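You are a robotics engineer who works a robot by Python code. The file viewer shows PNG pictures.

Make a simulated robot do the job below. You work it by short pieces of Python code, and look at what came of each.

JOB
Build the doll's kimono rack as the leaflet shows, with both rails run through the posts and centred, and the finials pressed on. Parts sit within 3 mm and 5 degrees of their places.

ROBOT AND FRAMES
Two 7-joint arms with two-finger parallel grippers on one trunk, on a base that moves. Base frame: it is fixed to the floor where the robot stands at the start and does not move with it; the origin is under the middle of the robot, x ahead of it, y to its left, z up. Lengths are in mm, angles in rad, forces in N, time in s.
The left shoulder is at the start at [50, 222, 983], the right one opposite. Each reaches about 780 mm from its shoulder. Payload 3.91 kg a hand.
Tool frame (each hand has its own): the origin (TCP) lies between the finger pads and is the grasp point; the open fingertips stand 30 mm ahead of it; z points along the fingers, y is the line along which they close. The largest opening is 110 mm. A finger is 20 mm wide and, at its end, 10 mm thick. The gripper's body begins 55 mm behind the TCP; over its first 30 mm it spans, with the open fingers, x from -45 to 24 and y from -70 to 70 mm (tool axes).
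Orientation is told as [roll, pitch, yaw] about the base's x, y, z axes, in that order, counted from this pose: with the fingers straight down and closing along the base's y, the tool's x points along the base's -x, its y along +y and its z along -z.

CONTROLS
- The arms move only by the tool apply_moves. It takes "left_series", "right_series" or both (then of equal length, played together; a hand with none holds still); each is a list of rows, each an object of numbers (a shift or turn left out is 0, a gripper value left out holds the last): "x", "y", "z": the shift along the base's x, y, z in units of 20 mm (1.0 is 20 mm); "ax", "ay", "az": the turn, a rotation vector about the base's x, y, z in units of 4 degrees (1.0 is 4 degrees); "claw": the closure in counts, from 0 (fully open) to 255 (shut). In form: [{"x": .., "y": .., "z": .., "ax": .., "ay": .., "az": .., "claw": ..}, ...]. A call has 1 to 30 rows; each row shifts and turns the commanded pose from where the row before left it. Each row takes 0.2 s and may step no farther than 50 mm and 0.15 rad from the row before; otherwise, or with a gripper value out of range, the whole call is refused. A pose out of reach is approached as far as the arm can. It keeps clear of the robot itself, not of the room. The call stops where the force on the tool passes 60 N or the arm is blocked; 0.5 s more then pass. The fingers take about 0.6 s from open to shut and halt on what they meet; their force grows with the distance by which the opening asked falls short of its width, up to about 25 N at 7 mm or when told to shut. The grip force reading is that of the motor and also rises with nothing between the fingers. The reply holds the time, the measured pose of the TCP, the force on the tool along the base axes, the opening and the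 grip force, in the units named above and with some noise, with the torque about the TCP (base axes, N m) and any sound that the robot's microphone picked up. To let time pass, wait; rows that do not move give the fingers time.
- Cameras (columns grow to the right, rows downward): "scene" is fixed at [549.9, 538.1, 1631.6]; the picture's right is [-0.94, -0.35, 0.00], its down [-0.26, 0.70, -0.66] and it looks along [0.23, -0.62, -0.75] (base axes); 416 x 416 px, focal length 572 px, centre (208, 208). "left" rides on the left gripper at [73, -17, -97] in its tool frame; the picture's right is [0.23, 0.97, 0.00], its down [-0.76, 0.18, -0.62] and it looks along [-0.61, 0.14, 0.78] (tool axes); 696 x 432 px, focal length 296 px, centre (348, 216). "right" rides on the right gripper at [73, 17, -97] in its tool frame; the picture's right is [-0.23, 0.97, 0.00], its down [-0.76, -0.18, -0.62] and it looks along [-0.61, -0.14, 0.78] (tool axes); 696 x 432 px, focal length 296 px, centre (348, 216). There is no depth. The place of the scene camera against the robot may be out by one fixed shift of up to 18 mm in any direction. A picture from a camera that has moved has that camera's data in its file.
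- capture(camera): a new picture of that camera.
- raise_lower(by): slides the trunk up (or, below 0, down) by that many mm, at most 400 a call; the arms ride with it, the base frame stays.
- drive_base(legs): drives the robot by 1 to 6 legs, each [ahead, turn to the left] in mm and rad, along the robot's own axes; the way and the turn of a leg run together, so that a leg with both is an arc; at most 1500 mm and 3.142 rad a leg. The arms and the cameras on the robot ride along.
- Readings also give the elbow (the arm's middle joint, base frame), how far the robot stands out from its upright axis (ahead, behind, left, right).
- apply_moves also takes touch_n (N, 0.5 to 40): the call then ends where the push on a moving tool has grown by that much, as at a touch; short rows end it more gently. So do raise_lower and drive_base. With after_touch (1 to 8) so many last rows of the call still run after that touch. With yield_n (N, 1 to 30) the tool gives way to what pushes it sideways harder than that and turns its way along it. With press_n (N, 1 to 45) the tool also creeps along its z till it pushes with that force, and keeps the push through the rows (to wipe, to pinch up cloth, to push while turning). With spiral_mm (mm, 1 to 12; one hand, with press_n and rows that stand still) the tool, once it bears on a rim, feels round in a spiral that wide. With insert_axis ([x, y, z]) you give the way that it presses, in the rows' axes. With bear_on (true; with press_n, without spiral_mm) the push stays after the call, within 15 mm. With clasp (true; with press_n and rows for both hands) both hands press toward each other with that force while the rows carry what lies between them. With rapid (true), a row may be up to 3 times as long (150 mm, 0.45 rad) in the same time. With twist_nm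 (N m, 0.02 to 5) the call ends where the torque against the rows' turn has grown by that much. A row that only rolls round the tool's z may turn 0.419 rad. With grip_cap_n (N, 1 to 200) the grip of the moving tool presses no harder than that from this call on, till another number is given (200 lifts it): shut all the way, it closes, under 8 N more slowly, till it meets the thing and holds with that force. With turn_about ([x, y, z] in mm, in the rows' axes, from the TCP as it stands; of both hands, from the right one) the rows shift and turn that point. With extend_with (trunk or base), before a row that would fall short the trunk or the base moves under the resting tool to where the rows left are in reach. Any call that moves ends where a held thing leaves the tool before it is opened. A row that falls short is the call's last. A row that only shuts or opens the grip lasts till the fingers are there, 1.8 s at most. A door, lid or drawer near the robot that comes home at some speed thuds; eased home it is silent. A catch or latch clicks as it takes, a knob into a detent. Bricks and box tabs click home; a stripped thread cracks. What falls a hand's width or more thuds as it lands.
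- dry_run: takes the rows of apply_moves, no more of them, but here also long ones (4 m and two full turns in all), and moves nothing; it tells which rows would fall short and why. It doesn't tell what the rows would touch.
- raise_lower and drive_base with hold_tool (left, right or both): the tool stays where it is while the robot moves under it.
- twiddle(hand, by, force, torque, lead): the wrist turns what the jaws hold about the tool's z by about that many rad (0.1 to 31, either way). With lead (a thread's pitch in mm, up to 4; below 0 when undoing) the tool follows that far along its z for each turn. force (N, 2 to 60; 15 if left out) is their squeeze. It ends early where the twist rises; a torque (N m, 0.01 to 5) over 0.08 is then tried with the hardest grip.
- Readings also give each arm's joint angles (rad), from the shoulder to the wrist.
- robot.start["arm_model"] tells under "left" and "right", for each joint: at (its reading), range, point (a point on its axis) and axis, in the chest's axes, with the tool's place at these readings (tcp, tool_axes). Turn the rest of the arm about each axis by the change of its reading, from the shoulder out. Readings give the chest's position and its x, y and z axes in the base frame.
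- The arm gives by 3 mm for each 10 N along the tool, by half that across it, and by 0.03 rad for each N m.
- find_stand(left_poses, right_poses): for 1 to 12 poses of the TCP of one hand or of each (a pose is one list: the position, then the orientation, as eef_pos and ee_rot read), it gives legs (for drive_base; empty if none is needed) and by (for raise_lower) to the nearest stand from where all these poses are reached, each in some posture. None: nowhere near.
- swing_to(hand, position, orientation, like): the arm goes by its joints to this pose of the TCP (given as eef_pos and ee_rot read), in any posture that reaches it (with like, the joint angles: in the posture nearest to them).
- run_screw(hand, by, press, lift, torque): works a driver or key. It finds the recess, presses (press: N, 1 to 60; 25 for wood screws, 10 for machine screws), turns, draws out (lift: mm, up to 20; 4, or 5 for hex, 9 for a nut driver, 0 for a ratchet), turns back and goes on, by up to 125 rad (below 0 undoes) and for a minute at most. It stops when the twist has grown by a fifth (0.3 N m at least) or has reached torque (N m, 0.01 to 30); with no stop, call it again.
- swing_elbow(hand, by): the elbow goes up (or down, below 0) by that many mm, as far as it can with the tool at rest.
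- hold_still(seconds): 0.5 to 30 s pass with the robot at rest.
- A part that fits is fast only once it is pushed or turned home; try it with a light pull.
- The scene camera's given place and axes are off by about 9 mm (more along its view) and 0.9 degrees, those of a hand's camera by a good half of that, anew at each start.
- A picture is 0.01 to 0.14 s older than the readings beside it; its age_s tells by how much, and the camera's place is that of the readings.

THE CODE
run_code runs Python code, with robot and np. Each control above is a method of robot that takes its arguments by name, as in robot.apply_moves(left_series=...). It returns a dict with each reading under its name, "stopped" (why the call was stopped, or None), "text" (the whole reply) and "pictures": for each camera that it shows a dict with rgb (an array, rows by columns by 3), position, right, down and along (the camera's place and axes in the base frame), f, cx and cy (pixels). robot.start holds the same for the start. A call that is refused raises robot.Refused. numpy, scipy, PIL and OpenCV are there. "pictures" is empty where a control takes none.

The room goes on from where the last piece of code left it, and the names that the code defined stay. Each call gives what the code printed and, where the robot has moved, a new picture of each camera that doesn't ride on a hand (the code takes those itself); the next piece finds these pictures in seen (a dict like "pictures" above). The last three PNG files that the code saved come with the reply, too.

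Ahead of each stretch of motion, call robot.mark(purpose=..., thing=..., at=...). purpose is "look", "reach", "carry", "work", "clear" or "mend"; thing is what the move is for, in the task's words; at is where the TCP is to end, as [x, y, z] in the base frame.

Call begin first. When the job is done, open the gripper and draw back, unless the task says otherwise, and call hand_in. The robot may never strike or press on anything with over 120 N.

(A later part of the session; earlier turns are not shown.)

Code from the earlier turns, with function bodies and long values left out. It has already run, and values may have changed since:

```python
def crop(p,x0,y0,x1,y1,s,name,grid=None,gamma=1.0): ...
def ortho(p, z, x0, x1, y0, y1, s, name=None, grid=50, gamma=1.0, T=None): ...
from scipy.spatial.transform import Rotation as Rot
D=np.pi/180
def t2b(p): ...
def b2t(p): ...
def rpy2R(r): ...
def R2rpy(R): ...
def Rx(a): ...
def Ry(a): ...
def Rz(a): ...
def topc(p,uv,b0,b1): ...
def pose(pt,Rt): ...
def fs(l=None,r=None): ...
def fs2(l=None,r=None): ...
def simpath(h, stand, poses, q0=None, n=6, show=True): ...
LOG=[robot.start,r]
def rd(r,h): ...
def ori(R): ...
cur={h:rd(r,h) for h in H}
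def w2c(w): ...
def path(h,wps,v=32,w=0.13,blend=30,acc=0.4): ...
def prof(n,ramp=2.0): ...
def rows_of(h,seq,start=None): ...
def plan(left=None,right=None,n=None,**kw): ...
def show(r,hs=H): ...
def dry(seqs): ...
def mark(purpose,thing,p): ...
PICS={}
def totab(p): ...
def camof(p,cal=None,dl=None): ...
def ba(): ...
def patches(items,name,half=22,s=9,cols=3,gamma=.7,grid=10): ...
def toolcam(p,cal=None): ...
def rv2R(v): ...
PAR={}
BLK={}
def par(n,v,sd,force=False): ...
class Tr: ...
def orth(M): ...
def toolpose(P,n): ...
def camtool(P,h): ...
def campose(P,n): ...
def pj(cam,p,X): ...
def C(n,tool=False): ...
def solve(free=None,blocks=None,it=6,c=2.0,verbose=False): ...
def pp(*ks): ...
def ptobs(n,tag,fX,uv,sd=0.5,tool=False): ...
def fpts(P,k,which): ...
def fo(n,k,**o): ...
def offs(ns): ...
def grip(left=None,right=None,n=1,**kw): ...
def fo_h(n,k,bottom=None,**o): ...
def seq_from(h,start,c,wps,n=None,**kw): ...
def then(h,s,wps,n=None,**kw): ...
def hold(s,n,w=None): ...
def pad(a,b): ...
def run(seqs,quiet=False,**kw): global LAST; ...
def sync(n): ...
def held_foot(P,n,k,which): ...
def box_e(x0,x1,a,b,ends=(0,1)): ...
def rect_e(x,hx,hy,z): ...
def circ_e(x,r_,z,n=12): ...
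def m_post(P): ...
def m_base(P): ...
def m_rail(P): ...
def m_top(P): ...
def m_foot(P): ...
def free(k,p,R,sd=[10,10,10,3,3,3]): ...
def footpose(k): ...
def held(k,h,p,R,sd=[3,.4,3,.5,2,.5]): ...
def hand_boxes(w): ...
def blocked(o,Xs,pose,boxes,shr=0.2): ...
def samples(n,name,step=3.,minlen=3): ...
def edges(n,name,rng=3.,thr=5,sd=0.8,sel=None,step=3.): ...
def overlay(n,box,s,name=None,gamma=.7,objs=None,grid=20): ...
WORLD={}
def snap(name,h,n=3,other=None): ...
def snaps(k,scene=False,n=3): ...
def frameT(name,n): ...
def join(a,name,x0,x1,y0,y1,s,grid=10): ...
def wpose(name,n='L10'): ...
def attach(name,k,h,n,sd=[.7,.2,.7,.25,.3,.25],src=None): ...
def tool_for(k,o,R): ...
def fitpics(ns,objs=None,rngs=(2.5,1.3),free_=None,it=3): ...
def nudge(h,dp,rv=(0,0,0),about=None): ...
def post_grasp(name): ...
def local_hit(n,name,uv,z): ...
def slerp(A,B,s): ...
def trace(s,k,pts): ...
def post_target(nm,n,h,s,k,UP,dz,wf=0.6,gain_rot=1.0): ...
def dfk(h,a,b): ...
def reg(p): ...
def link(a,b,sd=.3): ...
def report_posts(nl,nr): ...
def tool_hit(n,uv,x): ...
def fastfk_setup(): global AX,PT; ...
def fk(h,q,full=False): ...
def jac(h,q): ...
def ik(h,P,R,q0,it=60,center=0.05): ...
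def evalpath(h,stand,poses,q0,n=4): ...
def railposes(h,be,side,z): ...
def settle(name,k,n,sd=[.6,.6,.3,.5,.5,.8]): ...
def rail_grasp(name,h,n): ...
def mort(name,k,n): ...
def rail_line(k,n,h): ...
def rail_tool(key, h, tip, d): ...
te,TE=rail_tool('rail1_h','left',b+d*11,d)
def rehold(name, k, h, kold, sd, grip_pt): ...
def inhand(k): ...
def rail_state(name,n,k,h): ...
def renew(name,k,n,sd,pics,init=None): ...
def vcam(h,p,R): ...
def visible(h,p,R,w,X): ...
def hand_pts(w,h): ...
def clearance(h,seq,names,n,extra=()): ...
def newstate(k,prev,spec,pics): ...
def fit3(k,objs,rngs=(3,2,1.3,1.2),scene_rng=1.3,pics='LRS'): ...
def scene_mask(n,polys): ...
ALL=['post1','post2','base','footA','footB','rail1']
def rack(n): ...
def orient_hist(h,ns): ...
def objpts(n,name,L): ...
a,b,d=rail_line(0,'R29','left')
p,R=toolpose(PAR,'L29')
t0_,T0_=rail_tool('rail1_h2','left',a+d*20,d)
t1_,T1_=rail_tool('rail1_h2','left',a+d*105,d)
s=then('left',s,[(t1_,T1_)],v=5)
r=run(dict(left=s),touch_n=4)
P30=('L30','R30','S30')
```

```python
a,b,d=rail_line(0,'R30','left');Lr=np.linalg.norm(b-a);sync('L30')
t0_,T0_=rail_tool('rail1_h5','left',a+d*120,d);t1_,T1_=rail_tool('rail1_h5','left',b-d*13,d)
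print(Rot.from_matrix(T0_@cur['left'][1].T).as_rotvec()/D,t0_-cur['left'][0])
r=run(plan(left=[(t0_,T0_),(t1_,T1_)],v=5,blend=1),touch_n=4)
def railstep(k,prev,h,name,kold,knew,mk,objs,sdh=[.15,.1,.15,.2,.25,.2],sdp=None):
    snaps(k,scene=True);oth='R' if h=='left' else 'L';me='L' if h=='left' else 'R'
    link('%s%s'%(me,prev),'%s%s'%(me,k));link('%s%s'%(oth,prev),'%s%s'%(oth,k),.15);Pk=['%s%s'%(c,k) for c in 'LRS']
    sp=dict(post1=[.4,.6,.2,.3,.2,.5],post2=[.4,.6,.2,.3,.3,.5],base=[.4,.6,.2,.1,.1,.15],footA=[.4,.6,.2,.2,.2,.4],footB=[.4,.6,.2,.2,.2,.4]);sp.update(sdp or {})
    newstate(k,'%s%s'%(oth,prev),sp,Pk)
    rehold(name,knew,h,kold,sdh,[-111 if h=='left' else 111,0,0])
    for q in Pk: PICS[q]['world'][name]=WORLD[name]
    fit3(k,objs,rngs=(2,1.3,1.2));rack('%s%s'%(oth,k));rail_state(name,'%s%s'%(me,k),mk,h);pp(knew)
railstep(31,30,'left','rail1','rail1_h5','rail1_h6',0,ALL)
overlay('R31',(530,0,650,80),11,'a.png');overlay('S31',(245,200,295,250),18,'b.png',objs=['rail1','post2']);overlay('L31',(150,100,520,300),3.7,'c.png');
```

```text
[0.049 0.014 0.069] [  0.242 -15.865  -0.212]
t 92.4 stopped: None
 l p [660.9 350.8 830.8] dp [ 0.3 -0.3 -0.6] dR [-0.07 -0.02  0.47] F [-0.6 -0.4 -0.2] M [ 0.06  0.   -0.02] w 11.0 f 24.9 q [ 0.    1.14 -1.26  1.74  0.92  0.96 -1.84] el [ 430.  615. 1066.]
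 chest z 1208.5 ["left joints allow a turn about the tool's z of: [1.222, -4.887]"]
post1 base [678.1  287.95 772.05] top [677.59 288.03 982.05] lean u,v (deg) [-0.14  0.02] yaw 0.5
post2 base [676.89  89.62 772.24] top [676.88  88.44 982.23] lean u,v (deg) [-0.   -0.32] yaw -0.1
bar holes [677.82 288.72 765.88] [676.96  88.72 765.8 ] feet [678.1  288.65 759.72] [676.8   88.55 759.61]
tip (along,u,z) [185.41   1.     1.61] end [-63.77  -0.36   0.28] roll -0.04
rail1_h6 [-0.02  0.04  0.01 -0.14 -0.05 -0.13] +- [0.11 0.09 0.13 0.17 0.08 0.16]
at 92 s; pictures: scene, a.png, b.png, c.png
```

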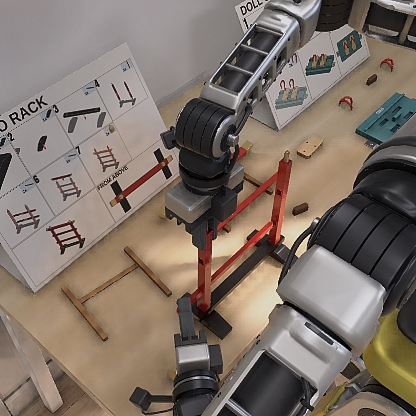

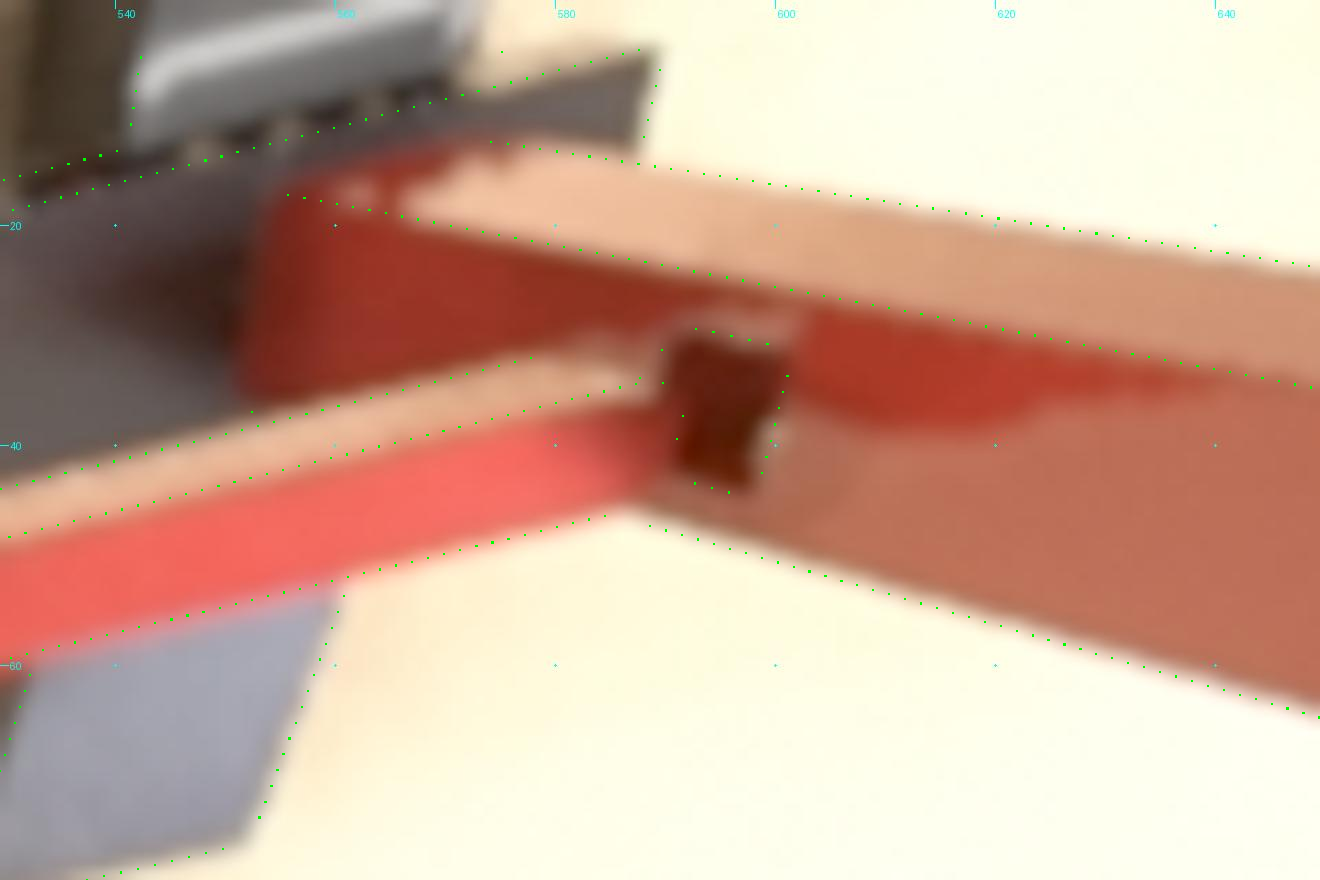

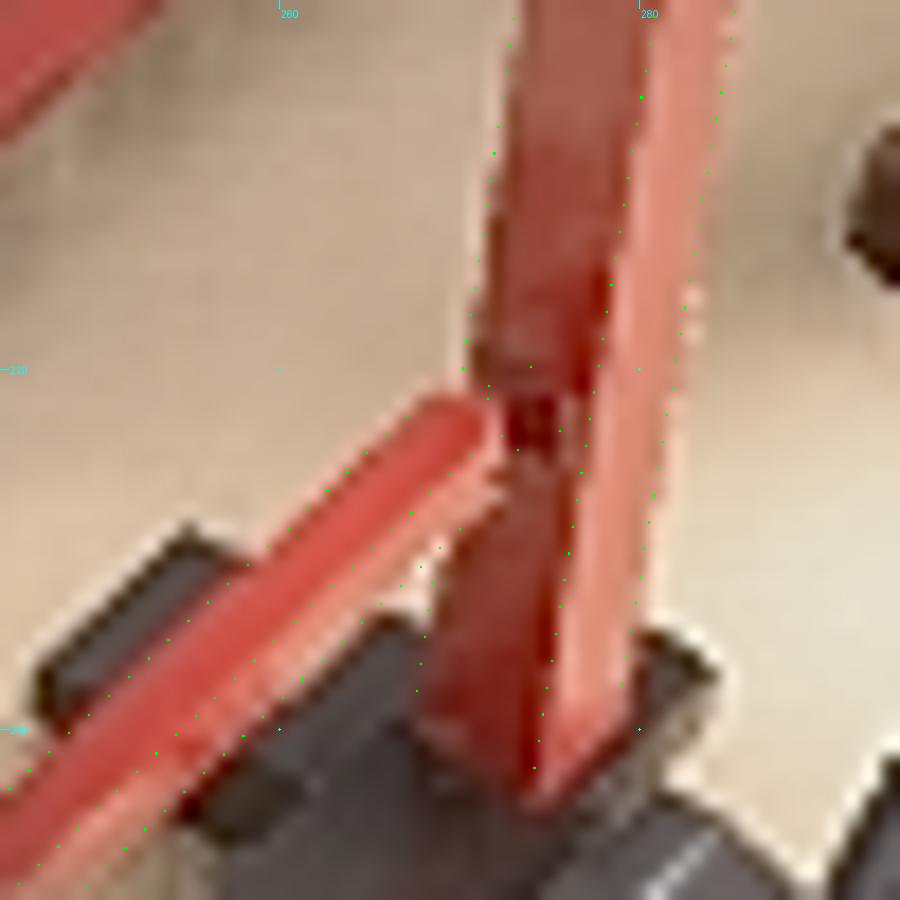

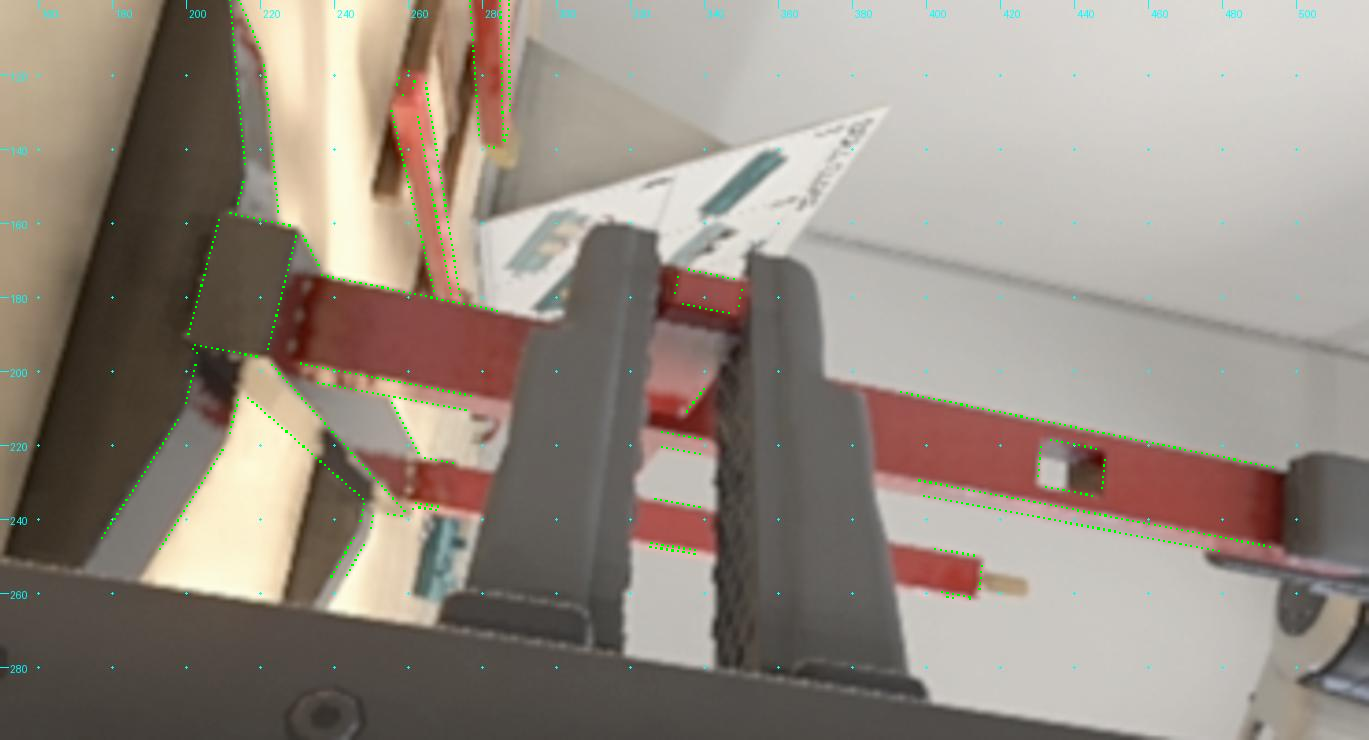

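```python
a,b,d=rail_line(0,'R31','left');sync('L31')
t1_,T1_=rail_tool('rail1_h6','left',b-d*9.8+[0,0,.1],d)
print(Rot.from_matrix(T1_@cur['left'][1].T).as_rotvec()/D,t1_-cur['left'][0])
r=run(plan(left=[(t1_,T1_)],n=3))
railstep(32,31,'left','rail1','rail1_h6','rail1_h7',0,ALL)
overlay('R32',(530,0,650,80),11,'a.png');overlay('S32',(245,200,295,250),18,'b.png',objs=['rail1','post2']);
```

```text
[ 0.306  0.038 -0.313] [ 0.343 -3.375 -0.165]
t 93.2 stopped: None
 l p [660.3 348.4 830.9] dp [-0.   0.2 -0.6] dR [ 0.23  0.29 -0.27] F [ 0.8 -0.2  0.2] M [-0.01 -0.01  0.  ] w 11.0 f 24.7 q [ 0.    1.14 -1.26  1.74  0.91  0.94 -1.84] el [ 430.  614. 1066.]
 chest z 1208.5 ["left joints allow a turn about the tool's z of: [1.222, -4.887]"]
post1 base [678.08 288.   772.04] top [677.5  288.04 982.04] lean u,v (deg) [-0.16  0.01] yaw 0.2
post2 base [676.86  89.59 772.16] top [676.86  88.11 982.16] lean u,v (deg) [ 0.   -0.41] yaw 0.1
bar holes [677.81 288.68 765.87] [676.92  88.68 765.72] feet [678.15 288.56 759.69] [676.9   88.55 759.61]
tip (along,u,z) [188.65  -0.52  -0.24] end [-60.53   0.41   0.14] roll 0.25
rail1_h7 [ 0.01  0.02  0.01 -0.04  0.04  0.01] +- [0.11 0.09 0.13 0.17 0.08 0.16]
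at 93 s; pictures: scene, a.png, b.png
```

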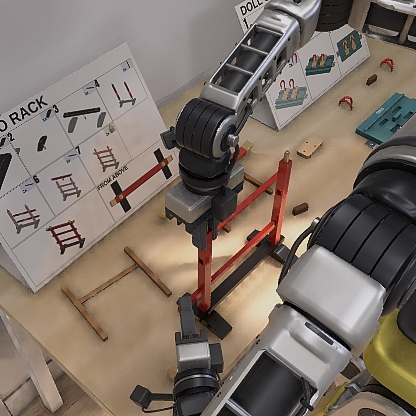

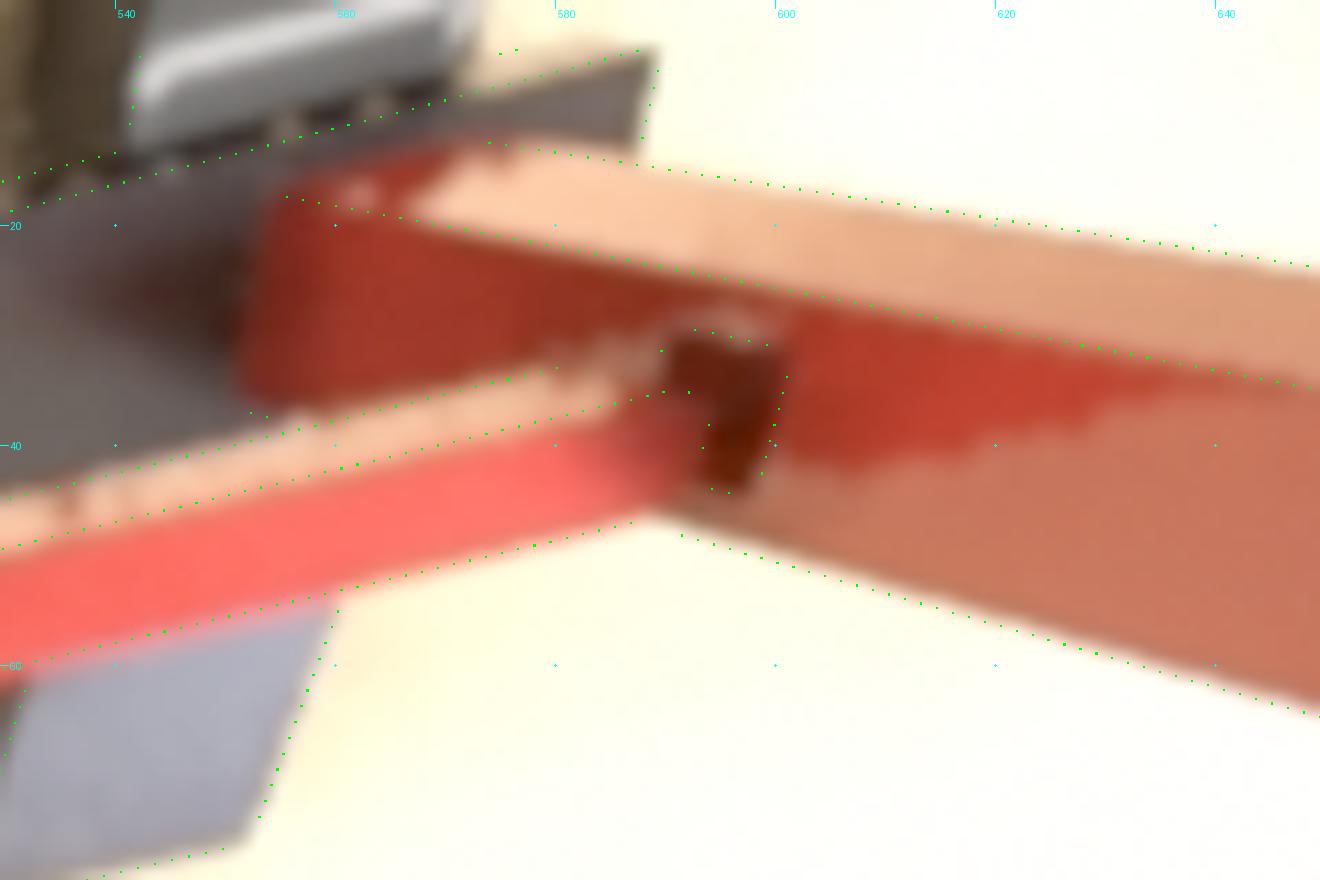

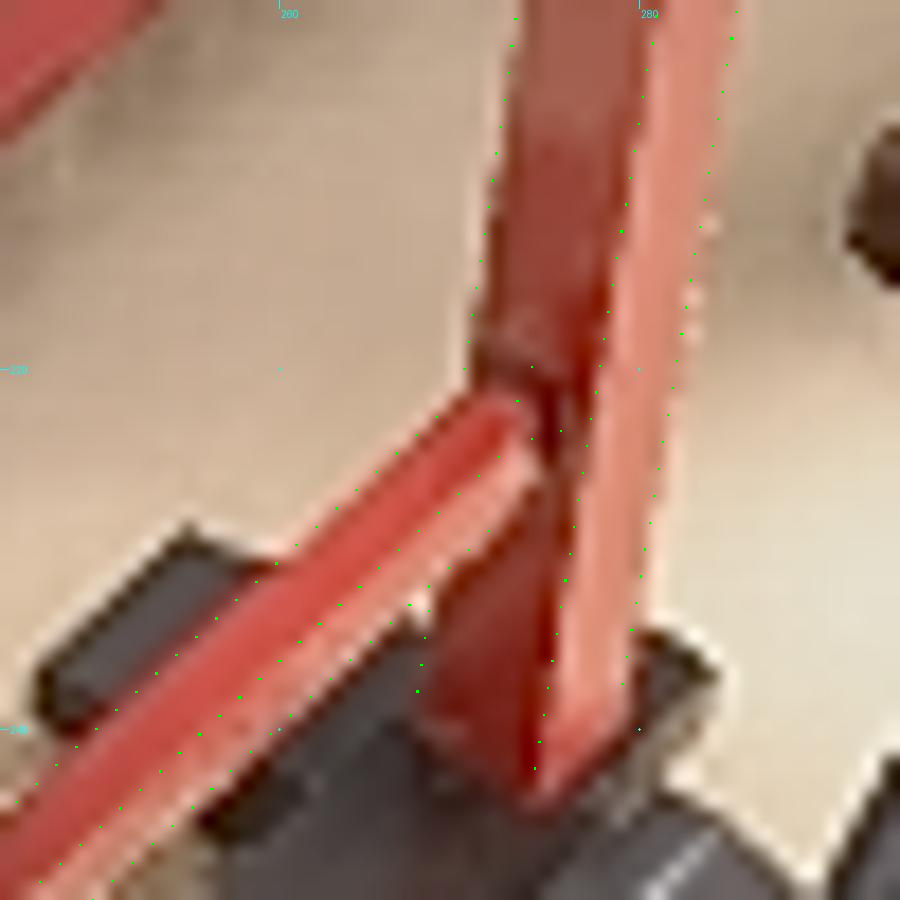

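```python
import inspect
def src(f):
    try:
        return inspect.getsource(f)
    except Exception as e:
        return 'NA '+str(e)
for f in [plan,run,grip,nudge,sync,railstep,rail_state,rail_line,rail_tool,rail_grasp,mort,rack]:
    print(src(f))
```

```text
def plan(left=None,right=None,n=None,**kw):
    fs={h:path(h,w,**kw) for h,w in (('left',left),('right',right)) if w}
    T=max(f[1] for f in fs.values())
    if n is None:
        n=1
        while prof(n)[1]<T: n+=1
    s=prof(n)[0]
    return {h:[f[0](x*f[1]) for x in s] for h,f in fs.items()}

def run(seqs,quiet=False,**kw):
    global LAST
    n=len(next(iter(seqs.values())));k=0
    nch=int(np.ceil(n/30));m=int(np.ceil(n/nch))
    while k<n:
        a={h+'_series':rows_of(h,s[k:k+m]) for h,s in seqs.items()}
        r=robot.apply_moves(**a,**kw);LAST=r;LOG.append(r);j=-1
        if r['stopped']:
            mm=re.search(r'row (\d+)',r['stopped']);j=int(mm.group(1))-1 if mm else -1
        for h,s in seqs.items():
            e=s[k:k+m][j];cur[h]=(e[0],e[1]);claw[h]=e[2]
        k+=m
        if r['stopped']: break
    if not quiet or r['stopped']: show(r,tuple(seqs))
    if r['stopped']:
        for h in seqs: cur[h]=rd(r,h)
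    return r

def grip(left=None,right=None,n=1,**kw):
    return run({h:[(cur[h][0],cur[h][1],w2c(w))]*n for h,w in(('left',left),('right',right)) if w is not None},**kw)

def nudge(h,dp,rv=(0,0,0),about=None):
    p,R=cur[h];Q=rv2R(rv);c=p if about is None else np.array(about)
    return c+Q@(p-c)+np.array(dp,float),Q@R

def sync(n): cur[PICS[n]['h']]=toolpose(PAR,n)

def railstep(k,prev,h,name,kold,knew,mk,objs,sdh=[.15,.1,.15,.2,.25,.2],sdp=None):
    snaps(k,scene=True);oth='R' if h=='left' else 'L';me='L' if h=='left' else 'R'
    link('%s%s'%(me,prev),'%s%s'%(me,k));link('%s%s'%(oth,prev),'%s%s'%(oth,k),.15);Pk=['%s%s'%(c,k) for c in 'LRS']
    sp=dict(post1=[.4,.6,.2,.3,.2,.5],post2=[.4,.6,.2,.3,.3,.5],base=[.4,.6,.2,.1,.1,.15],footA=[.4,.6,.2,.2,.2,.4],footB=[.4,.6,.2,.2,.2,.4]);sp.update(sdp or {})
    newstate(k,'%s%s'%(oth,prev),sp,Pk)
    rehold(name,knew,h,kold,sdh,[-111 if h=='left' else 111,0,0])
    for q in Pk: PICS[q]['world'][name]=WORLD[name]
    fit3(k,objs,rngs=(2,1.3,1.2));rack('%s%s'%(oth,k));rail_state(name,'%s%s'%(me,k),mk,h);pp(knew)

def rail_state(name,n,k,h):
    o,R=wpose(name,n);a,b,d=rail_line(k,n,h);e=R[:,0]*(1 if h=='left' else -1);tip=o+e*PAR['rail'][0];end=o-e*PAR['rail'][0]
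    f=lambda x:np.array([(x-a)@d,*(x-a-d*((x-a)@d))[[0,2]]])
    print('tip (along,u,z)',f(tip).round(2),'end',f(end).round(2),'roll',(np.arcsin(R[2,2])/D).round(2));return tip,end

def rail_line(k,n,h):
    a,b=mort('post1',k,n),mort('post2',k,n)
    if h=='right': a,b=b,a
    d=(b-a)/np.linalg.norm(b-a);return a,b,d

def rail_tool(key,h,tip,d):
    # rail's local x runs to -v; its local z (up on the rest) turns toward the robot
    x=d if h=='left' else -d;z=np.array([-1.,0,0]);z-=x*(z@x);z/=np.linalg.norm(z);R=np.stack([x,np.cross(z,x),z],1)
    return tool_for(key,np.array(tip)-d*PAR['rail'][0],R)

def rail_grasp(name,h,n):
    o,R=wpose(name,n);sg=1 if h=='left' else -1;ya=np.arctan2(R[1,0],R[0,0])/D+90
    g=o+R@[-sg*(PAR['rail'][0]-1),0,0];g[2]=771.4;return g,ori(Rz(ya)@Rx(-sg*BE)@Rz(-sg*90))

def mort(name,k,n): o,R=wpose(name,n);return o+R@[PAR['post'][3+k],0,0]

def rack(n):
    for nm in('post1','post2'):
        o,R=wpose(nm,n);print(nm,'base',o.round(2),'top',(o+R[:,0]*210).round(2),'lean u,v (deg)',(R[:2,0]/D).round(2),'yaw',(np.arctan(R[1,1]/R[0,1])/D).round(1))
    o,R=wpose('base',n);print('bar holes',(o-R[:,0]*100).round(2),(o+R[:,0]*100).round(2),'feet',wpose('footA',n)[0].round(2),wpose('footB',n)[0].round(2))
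at 93 s; pictures: none, as the robot has not moved
```

```python
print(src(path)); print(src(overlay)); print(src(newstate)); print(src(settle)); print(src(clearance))
rack('R32'); rail_state('rail1','L32',0,'left')
print(toolpose(PAR,'L32'), toolpose(PAR,'R32'))
from PIL import Image
for n in ('L32','R32','S32'):
    Image.fromarray(PICS[n]['rgb']).resize((PICS[n]['rgb'].shape[1]*2,PICS[n]['rgb'].shape[0]*2),Image.LANCZOS).save(n+'.png')
```

```text
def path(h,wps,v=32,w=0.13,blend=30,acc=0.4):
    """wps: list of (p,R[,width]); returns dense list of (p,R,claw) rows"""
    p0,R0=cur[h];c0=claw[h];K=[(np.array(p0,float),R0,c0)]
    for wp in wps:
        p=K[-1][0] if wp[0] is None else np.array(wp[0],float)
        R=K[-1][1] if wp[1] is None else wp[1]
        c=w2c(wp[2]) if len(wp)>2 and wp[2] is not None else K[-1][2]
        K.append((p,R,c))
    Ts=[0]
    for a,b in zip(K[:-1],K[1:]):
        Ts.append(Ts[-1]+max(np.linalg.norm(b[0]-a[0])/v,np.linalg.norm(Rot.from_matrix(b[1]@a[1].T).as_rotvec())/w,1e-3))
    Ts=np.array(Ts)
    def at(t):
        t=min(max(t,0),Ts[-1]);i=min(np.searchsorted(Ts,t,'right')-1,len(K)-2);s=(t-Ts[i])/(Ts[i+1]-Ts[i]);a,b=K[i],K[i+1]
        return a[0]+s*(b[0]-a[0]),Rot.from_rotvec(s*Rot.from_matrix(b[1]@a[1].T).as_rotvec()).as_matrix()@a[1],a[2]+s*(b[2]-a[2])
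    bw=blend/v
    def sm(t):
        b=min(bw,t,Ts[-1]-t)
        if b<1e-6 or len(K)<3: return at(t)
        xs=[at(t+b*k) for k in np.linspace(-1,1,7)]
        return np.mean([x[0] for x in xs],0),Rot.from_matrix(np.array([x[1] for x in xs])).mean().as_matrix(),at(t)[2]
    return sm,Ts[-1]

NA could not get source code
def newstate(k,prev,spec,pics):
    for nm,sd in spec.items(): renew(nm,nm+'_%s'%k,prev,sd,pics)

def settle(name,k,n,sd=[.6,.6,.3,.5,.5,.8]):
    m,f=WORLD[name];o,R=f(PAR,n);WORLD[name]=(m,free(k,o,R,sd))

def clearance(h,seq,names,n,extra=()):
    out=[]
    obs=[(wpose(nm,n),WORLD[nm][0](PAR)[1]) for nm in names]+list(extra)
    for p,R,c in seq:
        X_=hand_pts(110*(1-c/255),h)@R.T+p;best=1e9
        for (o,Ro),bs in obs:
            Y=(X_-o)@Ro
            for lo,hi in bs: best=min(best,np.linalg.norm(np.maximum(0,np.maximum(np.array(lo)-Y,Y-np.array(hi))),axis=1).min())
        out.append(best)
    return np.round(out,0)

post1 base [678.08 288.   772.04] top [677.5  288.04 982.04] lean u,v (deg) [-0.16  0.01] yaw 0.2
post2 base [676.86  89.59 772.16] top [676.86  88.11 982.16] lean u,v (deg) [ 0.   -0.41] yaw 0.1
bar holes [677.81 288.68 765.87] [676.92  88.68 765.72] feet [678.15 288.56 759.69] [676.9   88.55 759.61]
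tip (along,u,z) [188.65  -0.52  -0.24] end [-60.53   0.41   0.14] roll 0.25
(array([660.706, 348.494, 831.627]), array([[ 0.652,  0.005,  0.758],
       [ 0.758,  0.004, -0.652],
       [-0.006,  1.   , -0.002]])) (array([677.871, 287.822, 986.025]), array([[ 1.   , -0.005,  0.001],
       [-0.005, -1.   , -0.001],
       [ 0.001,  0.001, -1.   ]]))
at 93 s; pictures: L32.png, R32.png, S32.png
```

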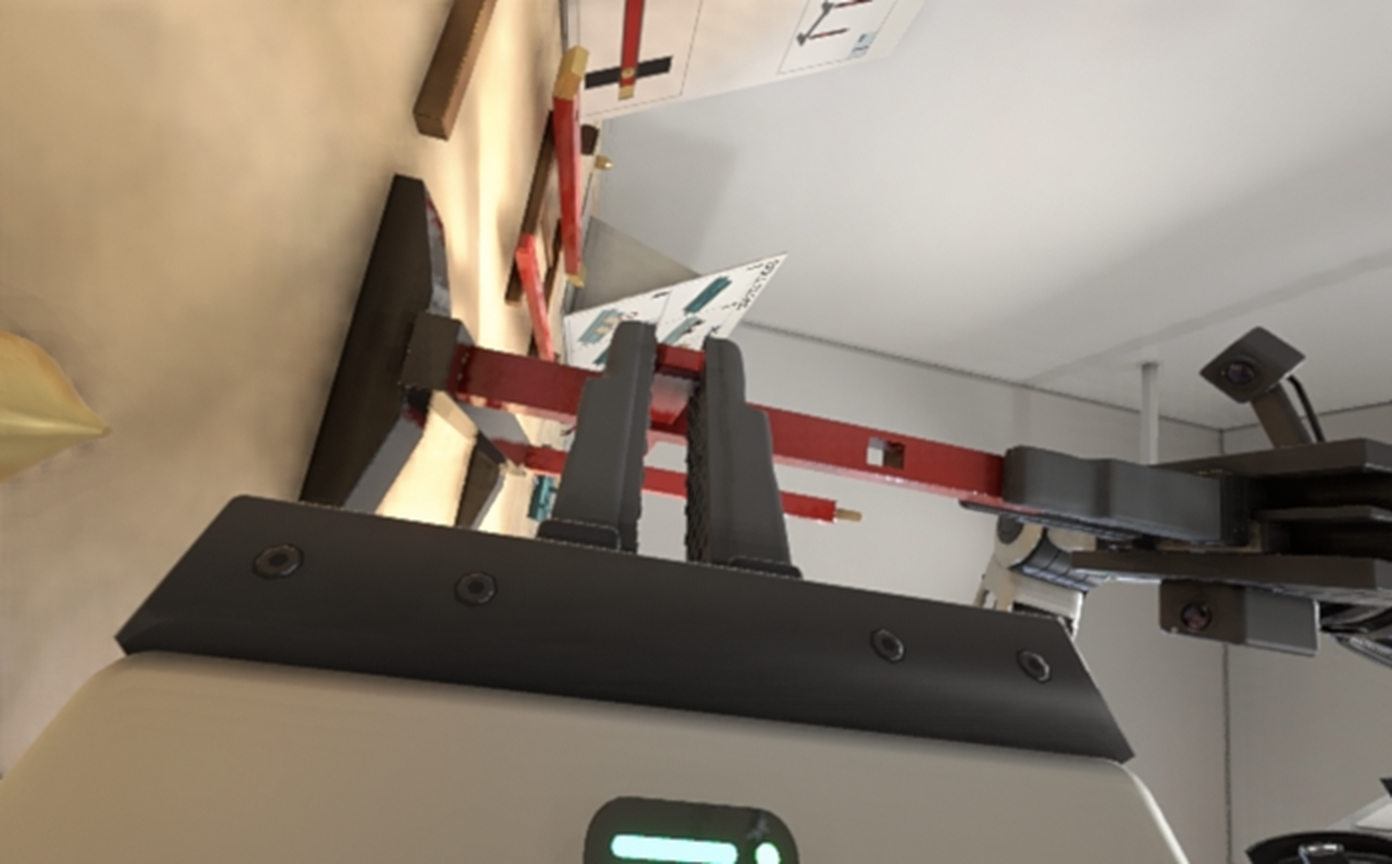

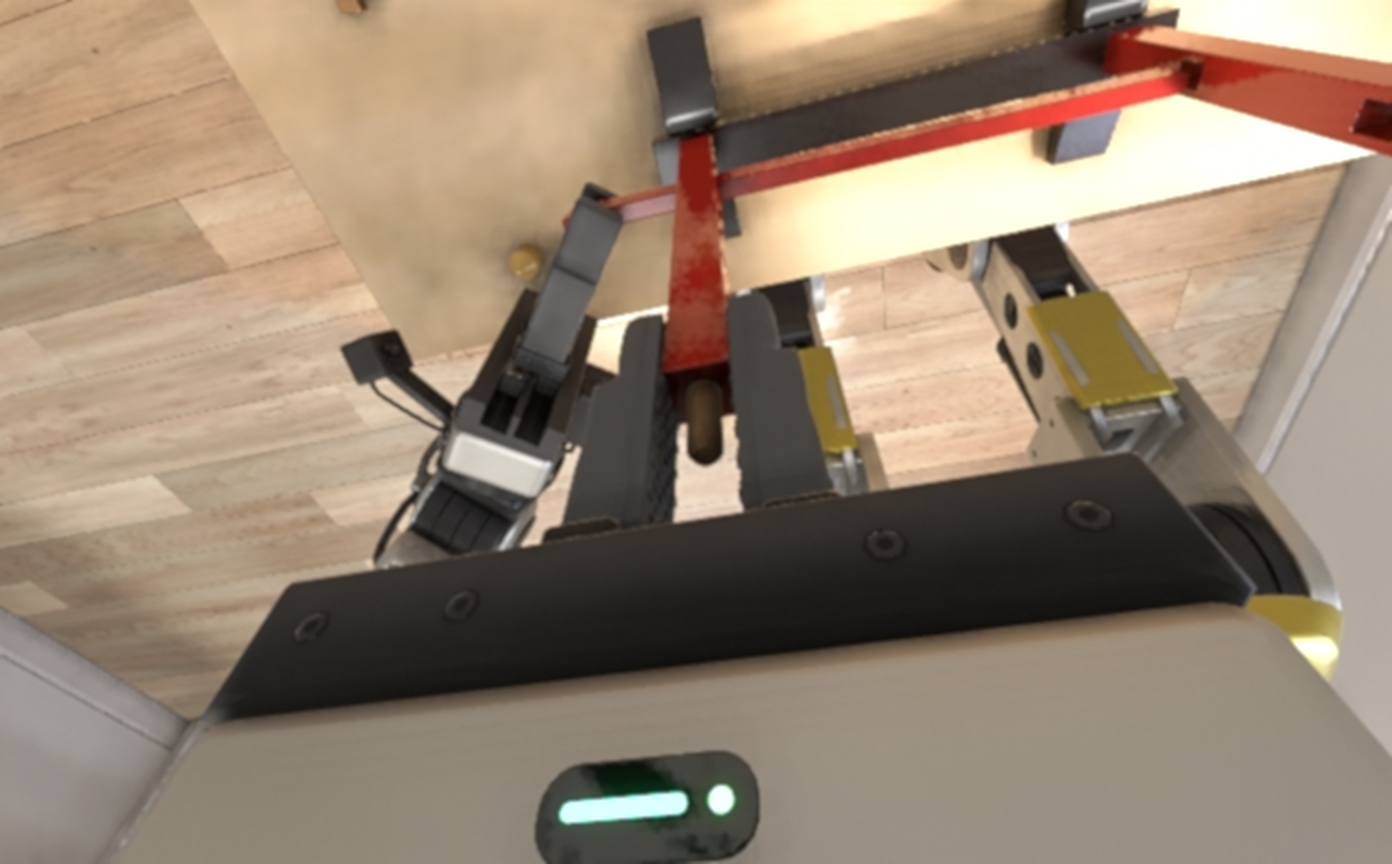

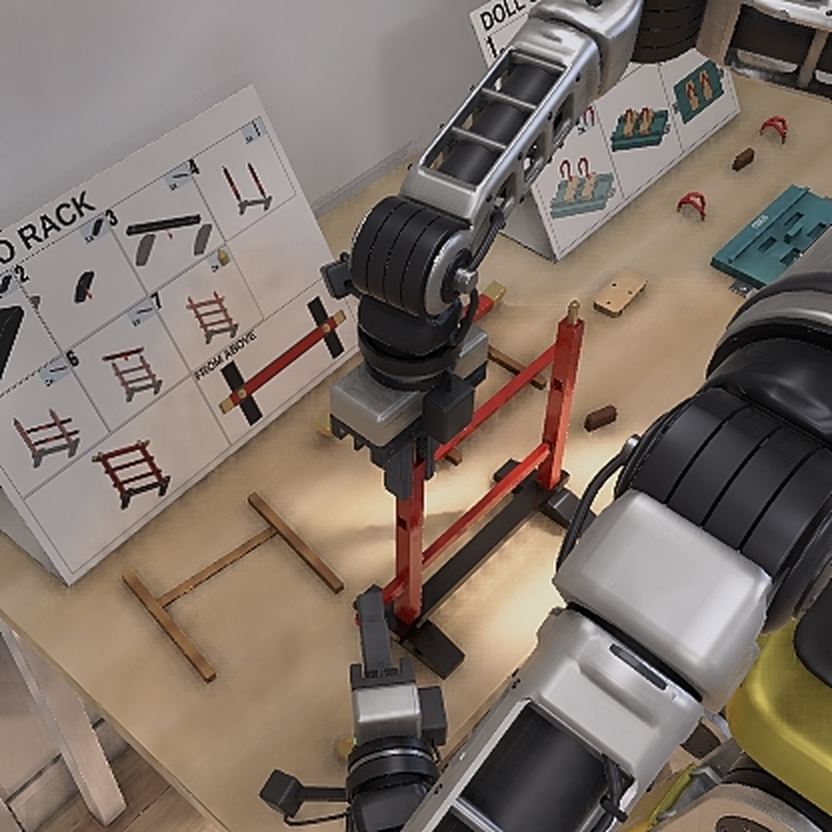

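```python
a,b,d=rail_line(0,'R32','left');print(a,b,d)
p,R=cur['left'];tgt=p+d*10+np.array([0,0,0.1])
mark('work','lower rail through the right post',tgt)
r=run(plan(left=[(tgt,R)],n=4),touch_n=3)
railstep(33,32,'left','rail1','rail1_h7','rail1_h8',0,['post1','post2','base','footA','footB','rail1'],sdp=dict(post2=[.5,1,.4,2,.7,.7]))
overlay('R33',(480,0,696,110),5,'a.png',objs=['post2','rail1'])
crop(PICS['R33'],480,0,696,110,5,'b.png')
```

```text
[677.913 288.01  831.746] [676.863  89.171 831.871] [-0.005 -1.     0.001]
t 94.3 stopped: None
 l p [661.8 339.4 831.3] dp [ 1.5  1.2 -0.3] dR [ 0.23  0.29 -0.22] F [0.6 0.  0.8] M [ 0.01 -0.01  0.02] w 11.0 f 24.9 q [ 0.    1.12 -1.26  1.76  0.92  0.92 -1.87] el [ 428.  609. 1061.]
 chest z 1208.6 ["left joints allow a turn about the tool's z of: [2.618, -4.887]"]
post1 base [678.11 288.05 772.05] top [677.47 288.02 982.05] lean u,v (deg) [-0.18 -0.01] yaw -0.0
post2 base [676.8   89.18 771.93] top [676.74  87.85 981.93] lean u,v (deg) [-0.02 -0.36] yaw 0.4
bar holes [677.91 288.73 765.89] [676.92  88.74 765.68] feet [678.21 288.56 759.75] [676.93  88.57 759.59]
tip (along,u,z) [198.73  -0.3   -0.28] end [-50.43   0.34   0.1 ] roll 0.2
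rail1_h8 [ 0.   -0.    0.   -0.   -0.02  0.05] +- [0.11 0.09 0.13 0.18 0.08 0.17]
at 94 s; pictures: scene, a.png, b.png
```

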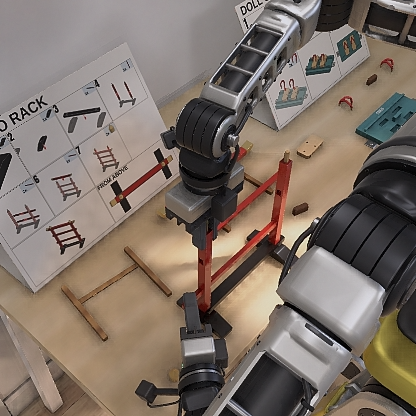

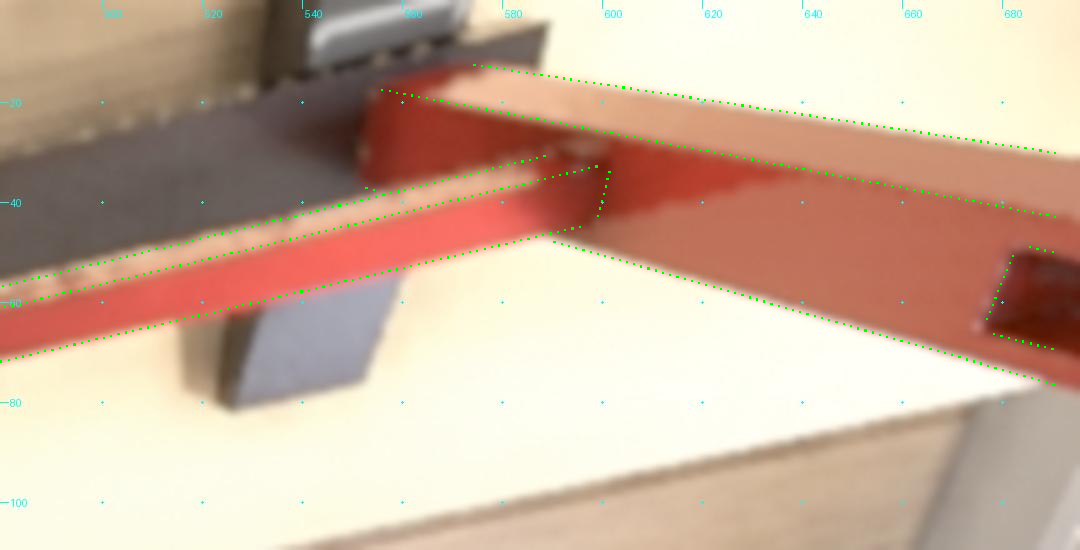

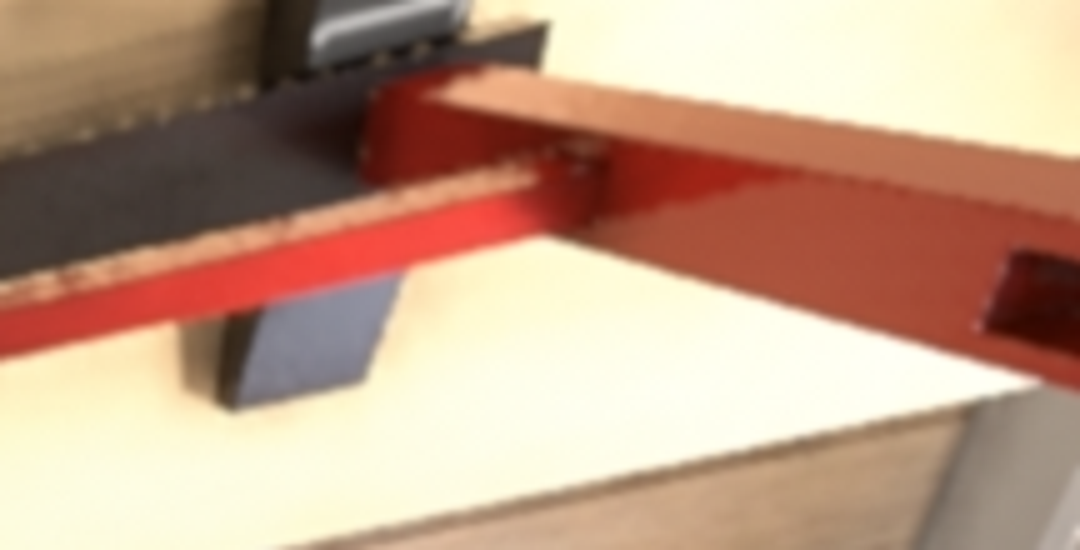

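```python
p,R=cur['left'];tgt=p+d*11+np.array([0,0,0.1])
mark('work','lower rail through the right post',tgt)
r=run(plan(left=[(tgt,R)],n=3),touch_n=3)
railstep(34,33,'left','rail1','rail1_h8','rail1_h9',0,['post1','post2','base','footA','footB','rail1'],sdp=dict(post2=[.5,1,.4,2,.7,.7]))
overlay('R34',(480,0,696,110),5,'a.png',objs=['post2','rail1'])
overlay('R34',(250,50,400,150),7,'b.png',objs=['post1','rail1'])
```

```text
t 95.5 stopped: None
 l p [660.6 326.3 831.6] dp [ 0.3 -0.8 -0.1] dR [ 0.14  0.36 -0.33] F [-0.2  0.  -0.3] M [-0.01  0.04  0.02] w 11.0 f 25.0 q [-0.    1.1  -1.25  1.77  0.93  0.9  -1.9 ] el [ 427.  608. 1058.]
 chest z 1208.5 ["left joints allow a turn about the tool's z of: [2.618, -5.061]"]
post1 base [677.99 288.16 771.99] top [677.43 287.93 981.99] lean u,v (deg) [-0.15 -0.06] yaw -0.2
post2 base [676.62  88.94 771.81] top [676.61  87.83 981.81] lean u,v (deg) [-0.  -0.3] yaw 0.7
bar holes [677.84 288.63 765.88] [676.82  88.63 765.63] feet [678.16 288.49 759.69] [676.88  88.54 759.61]
tip (along,u,z) [210.07  -0.23  -0.37] end [-39.07   0.57   0.12] roll 0.25
rail1_h9 [ 0.01 -0.01 -0.    0.02 -0.    0.06] +- [0.11 0.09 0.13 0.18 0.08 0.17]
at 95 s; pictures: scene, a.png, b.png
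```

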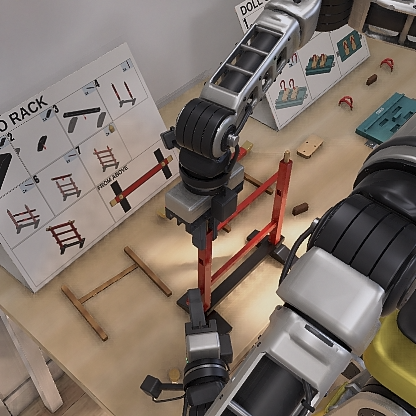

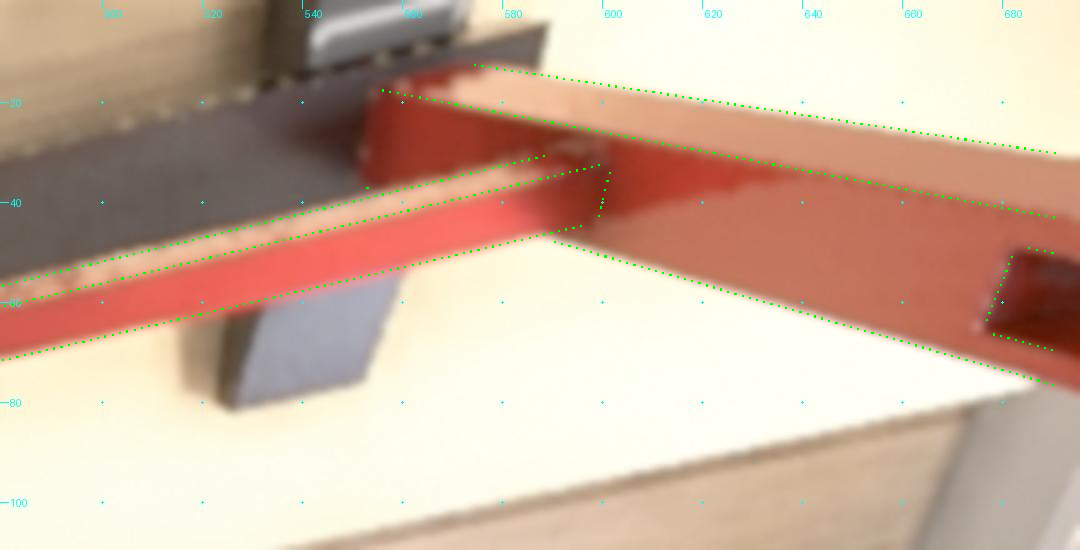

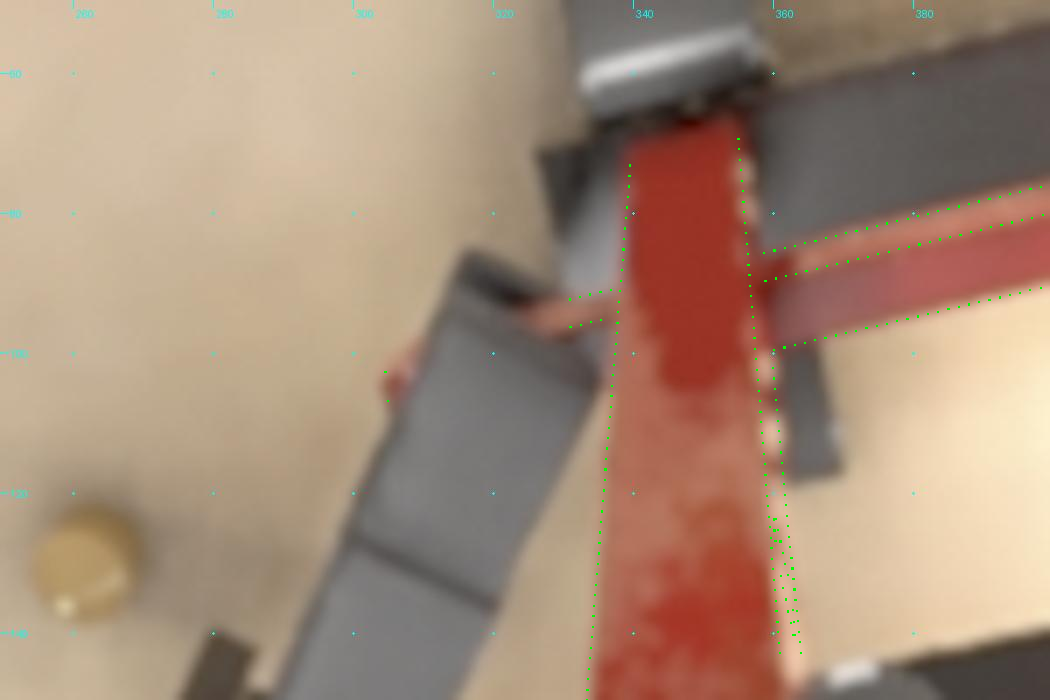

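```python
settle('rail1','rail1_f34','L34',sd=[.4,.5,.4,.3,.2,.2])
p,R=cur['left'];tgt=p-d*14.5+np.array([1.0,0,0])
mark('reach','lower rail, its very end, to centre it',tgt)
s=[(p,R,w2c(20))]+[(p+(tgt-p)*x,R,w2c(20)) for x in (.4,.85,1)]+[(tgt,R,w2c(8))]
r=run({'left':s})
snaps(35,scene=True)
crop(PICS['R35'],250,50,400,150,7,'b.png',grid=20)
crop(PICS['L35'],250,120,450,280,5,'a.png',grid=20)
```

```text
t 97.5 stopped: None
 l p [662.6 341.3 831.8] dp [ 1.2 -0.4  0.1] dR [ 0.12  0.16 -0.33] F [-0.2 -0.2  1.8] M [-0.05 -0.03 -0.02] w 11.5 f 10.5 q [-0.    1.12 -1.25  1.75  0.91  0.92 -1.86] el [ 427.  614. 1062.]
 chest z 1208.5 ["left joints allow a turn about the tool's z of: [2.618, -4.887]"]
at 98 s; pictures: scene, b.png, a.png
```

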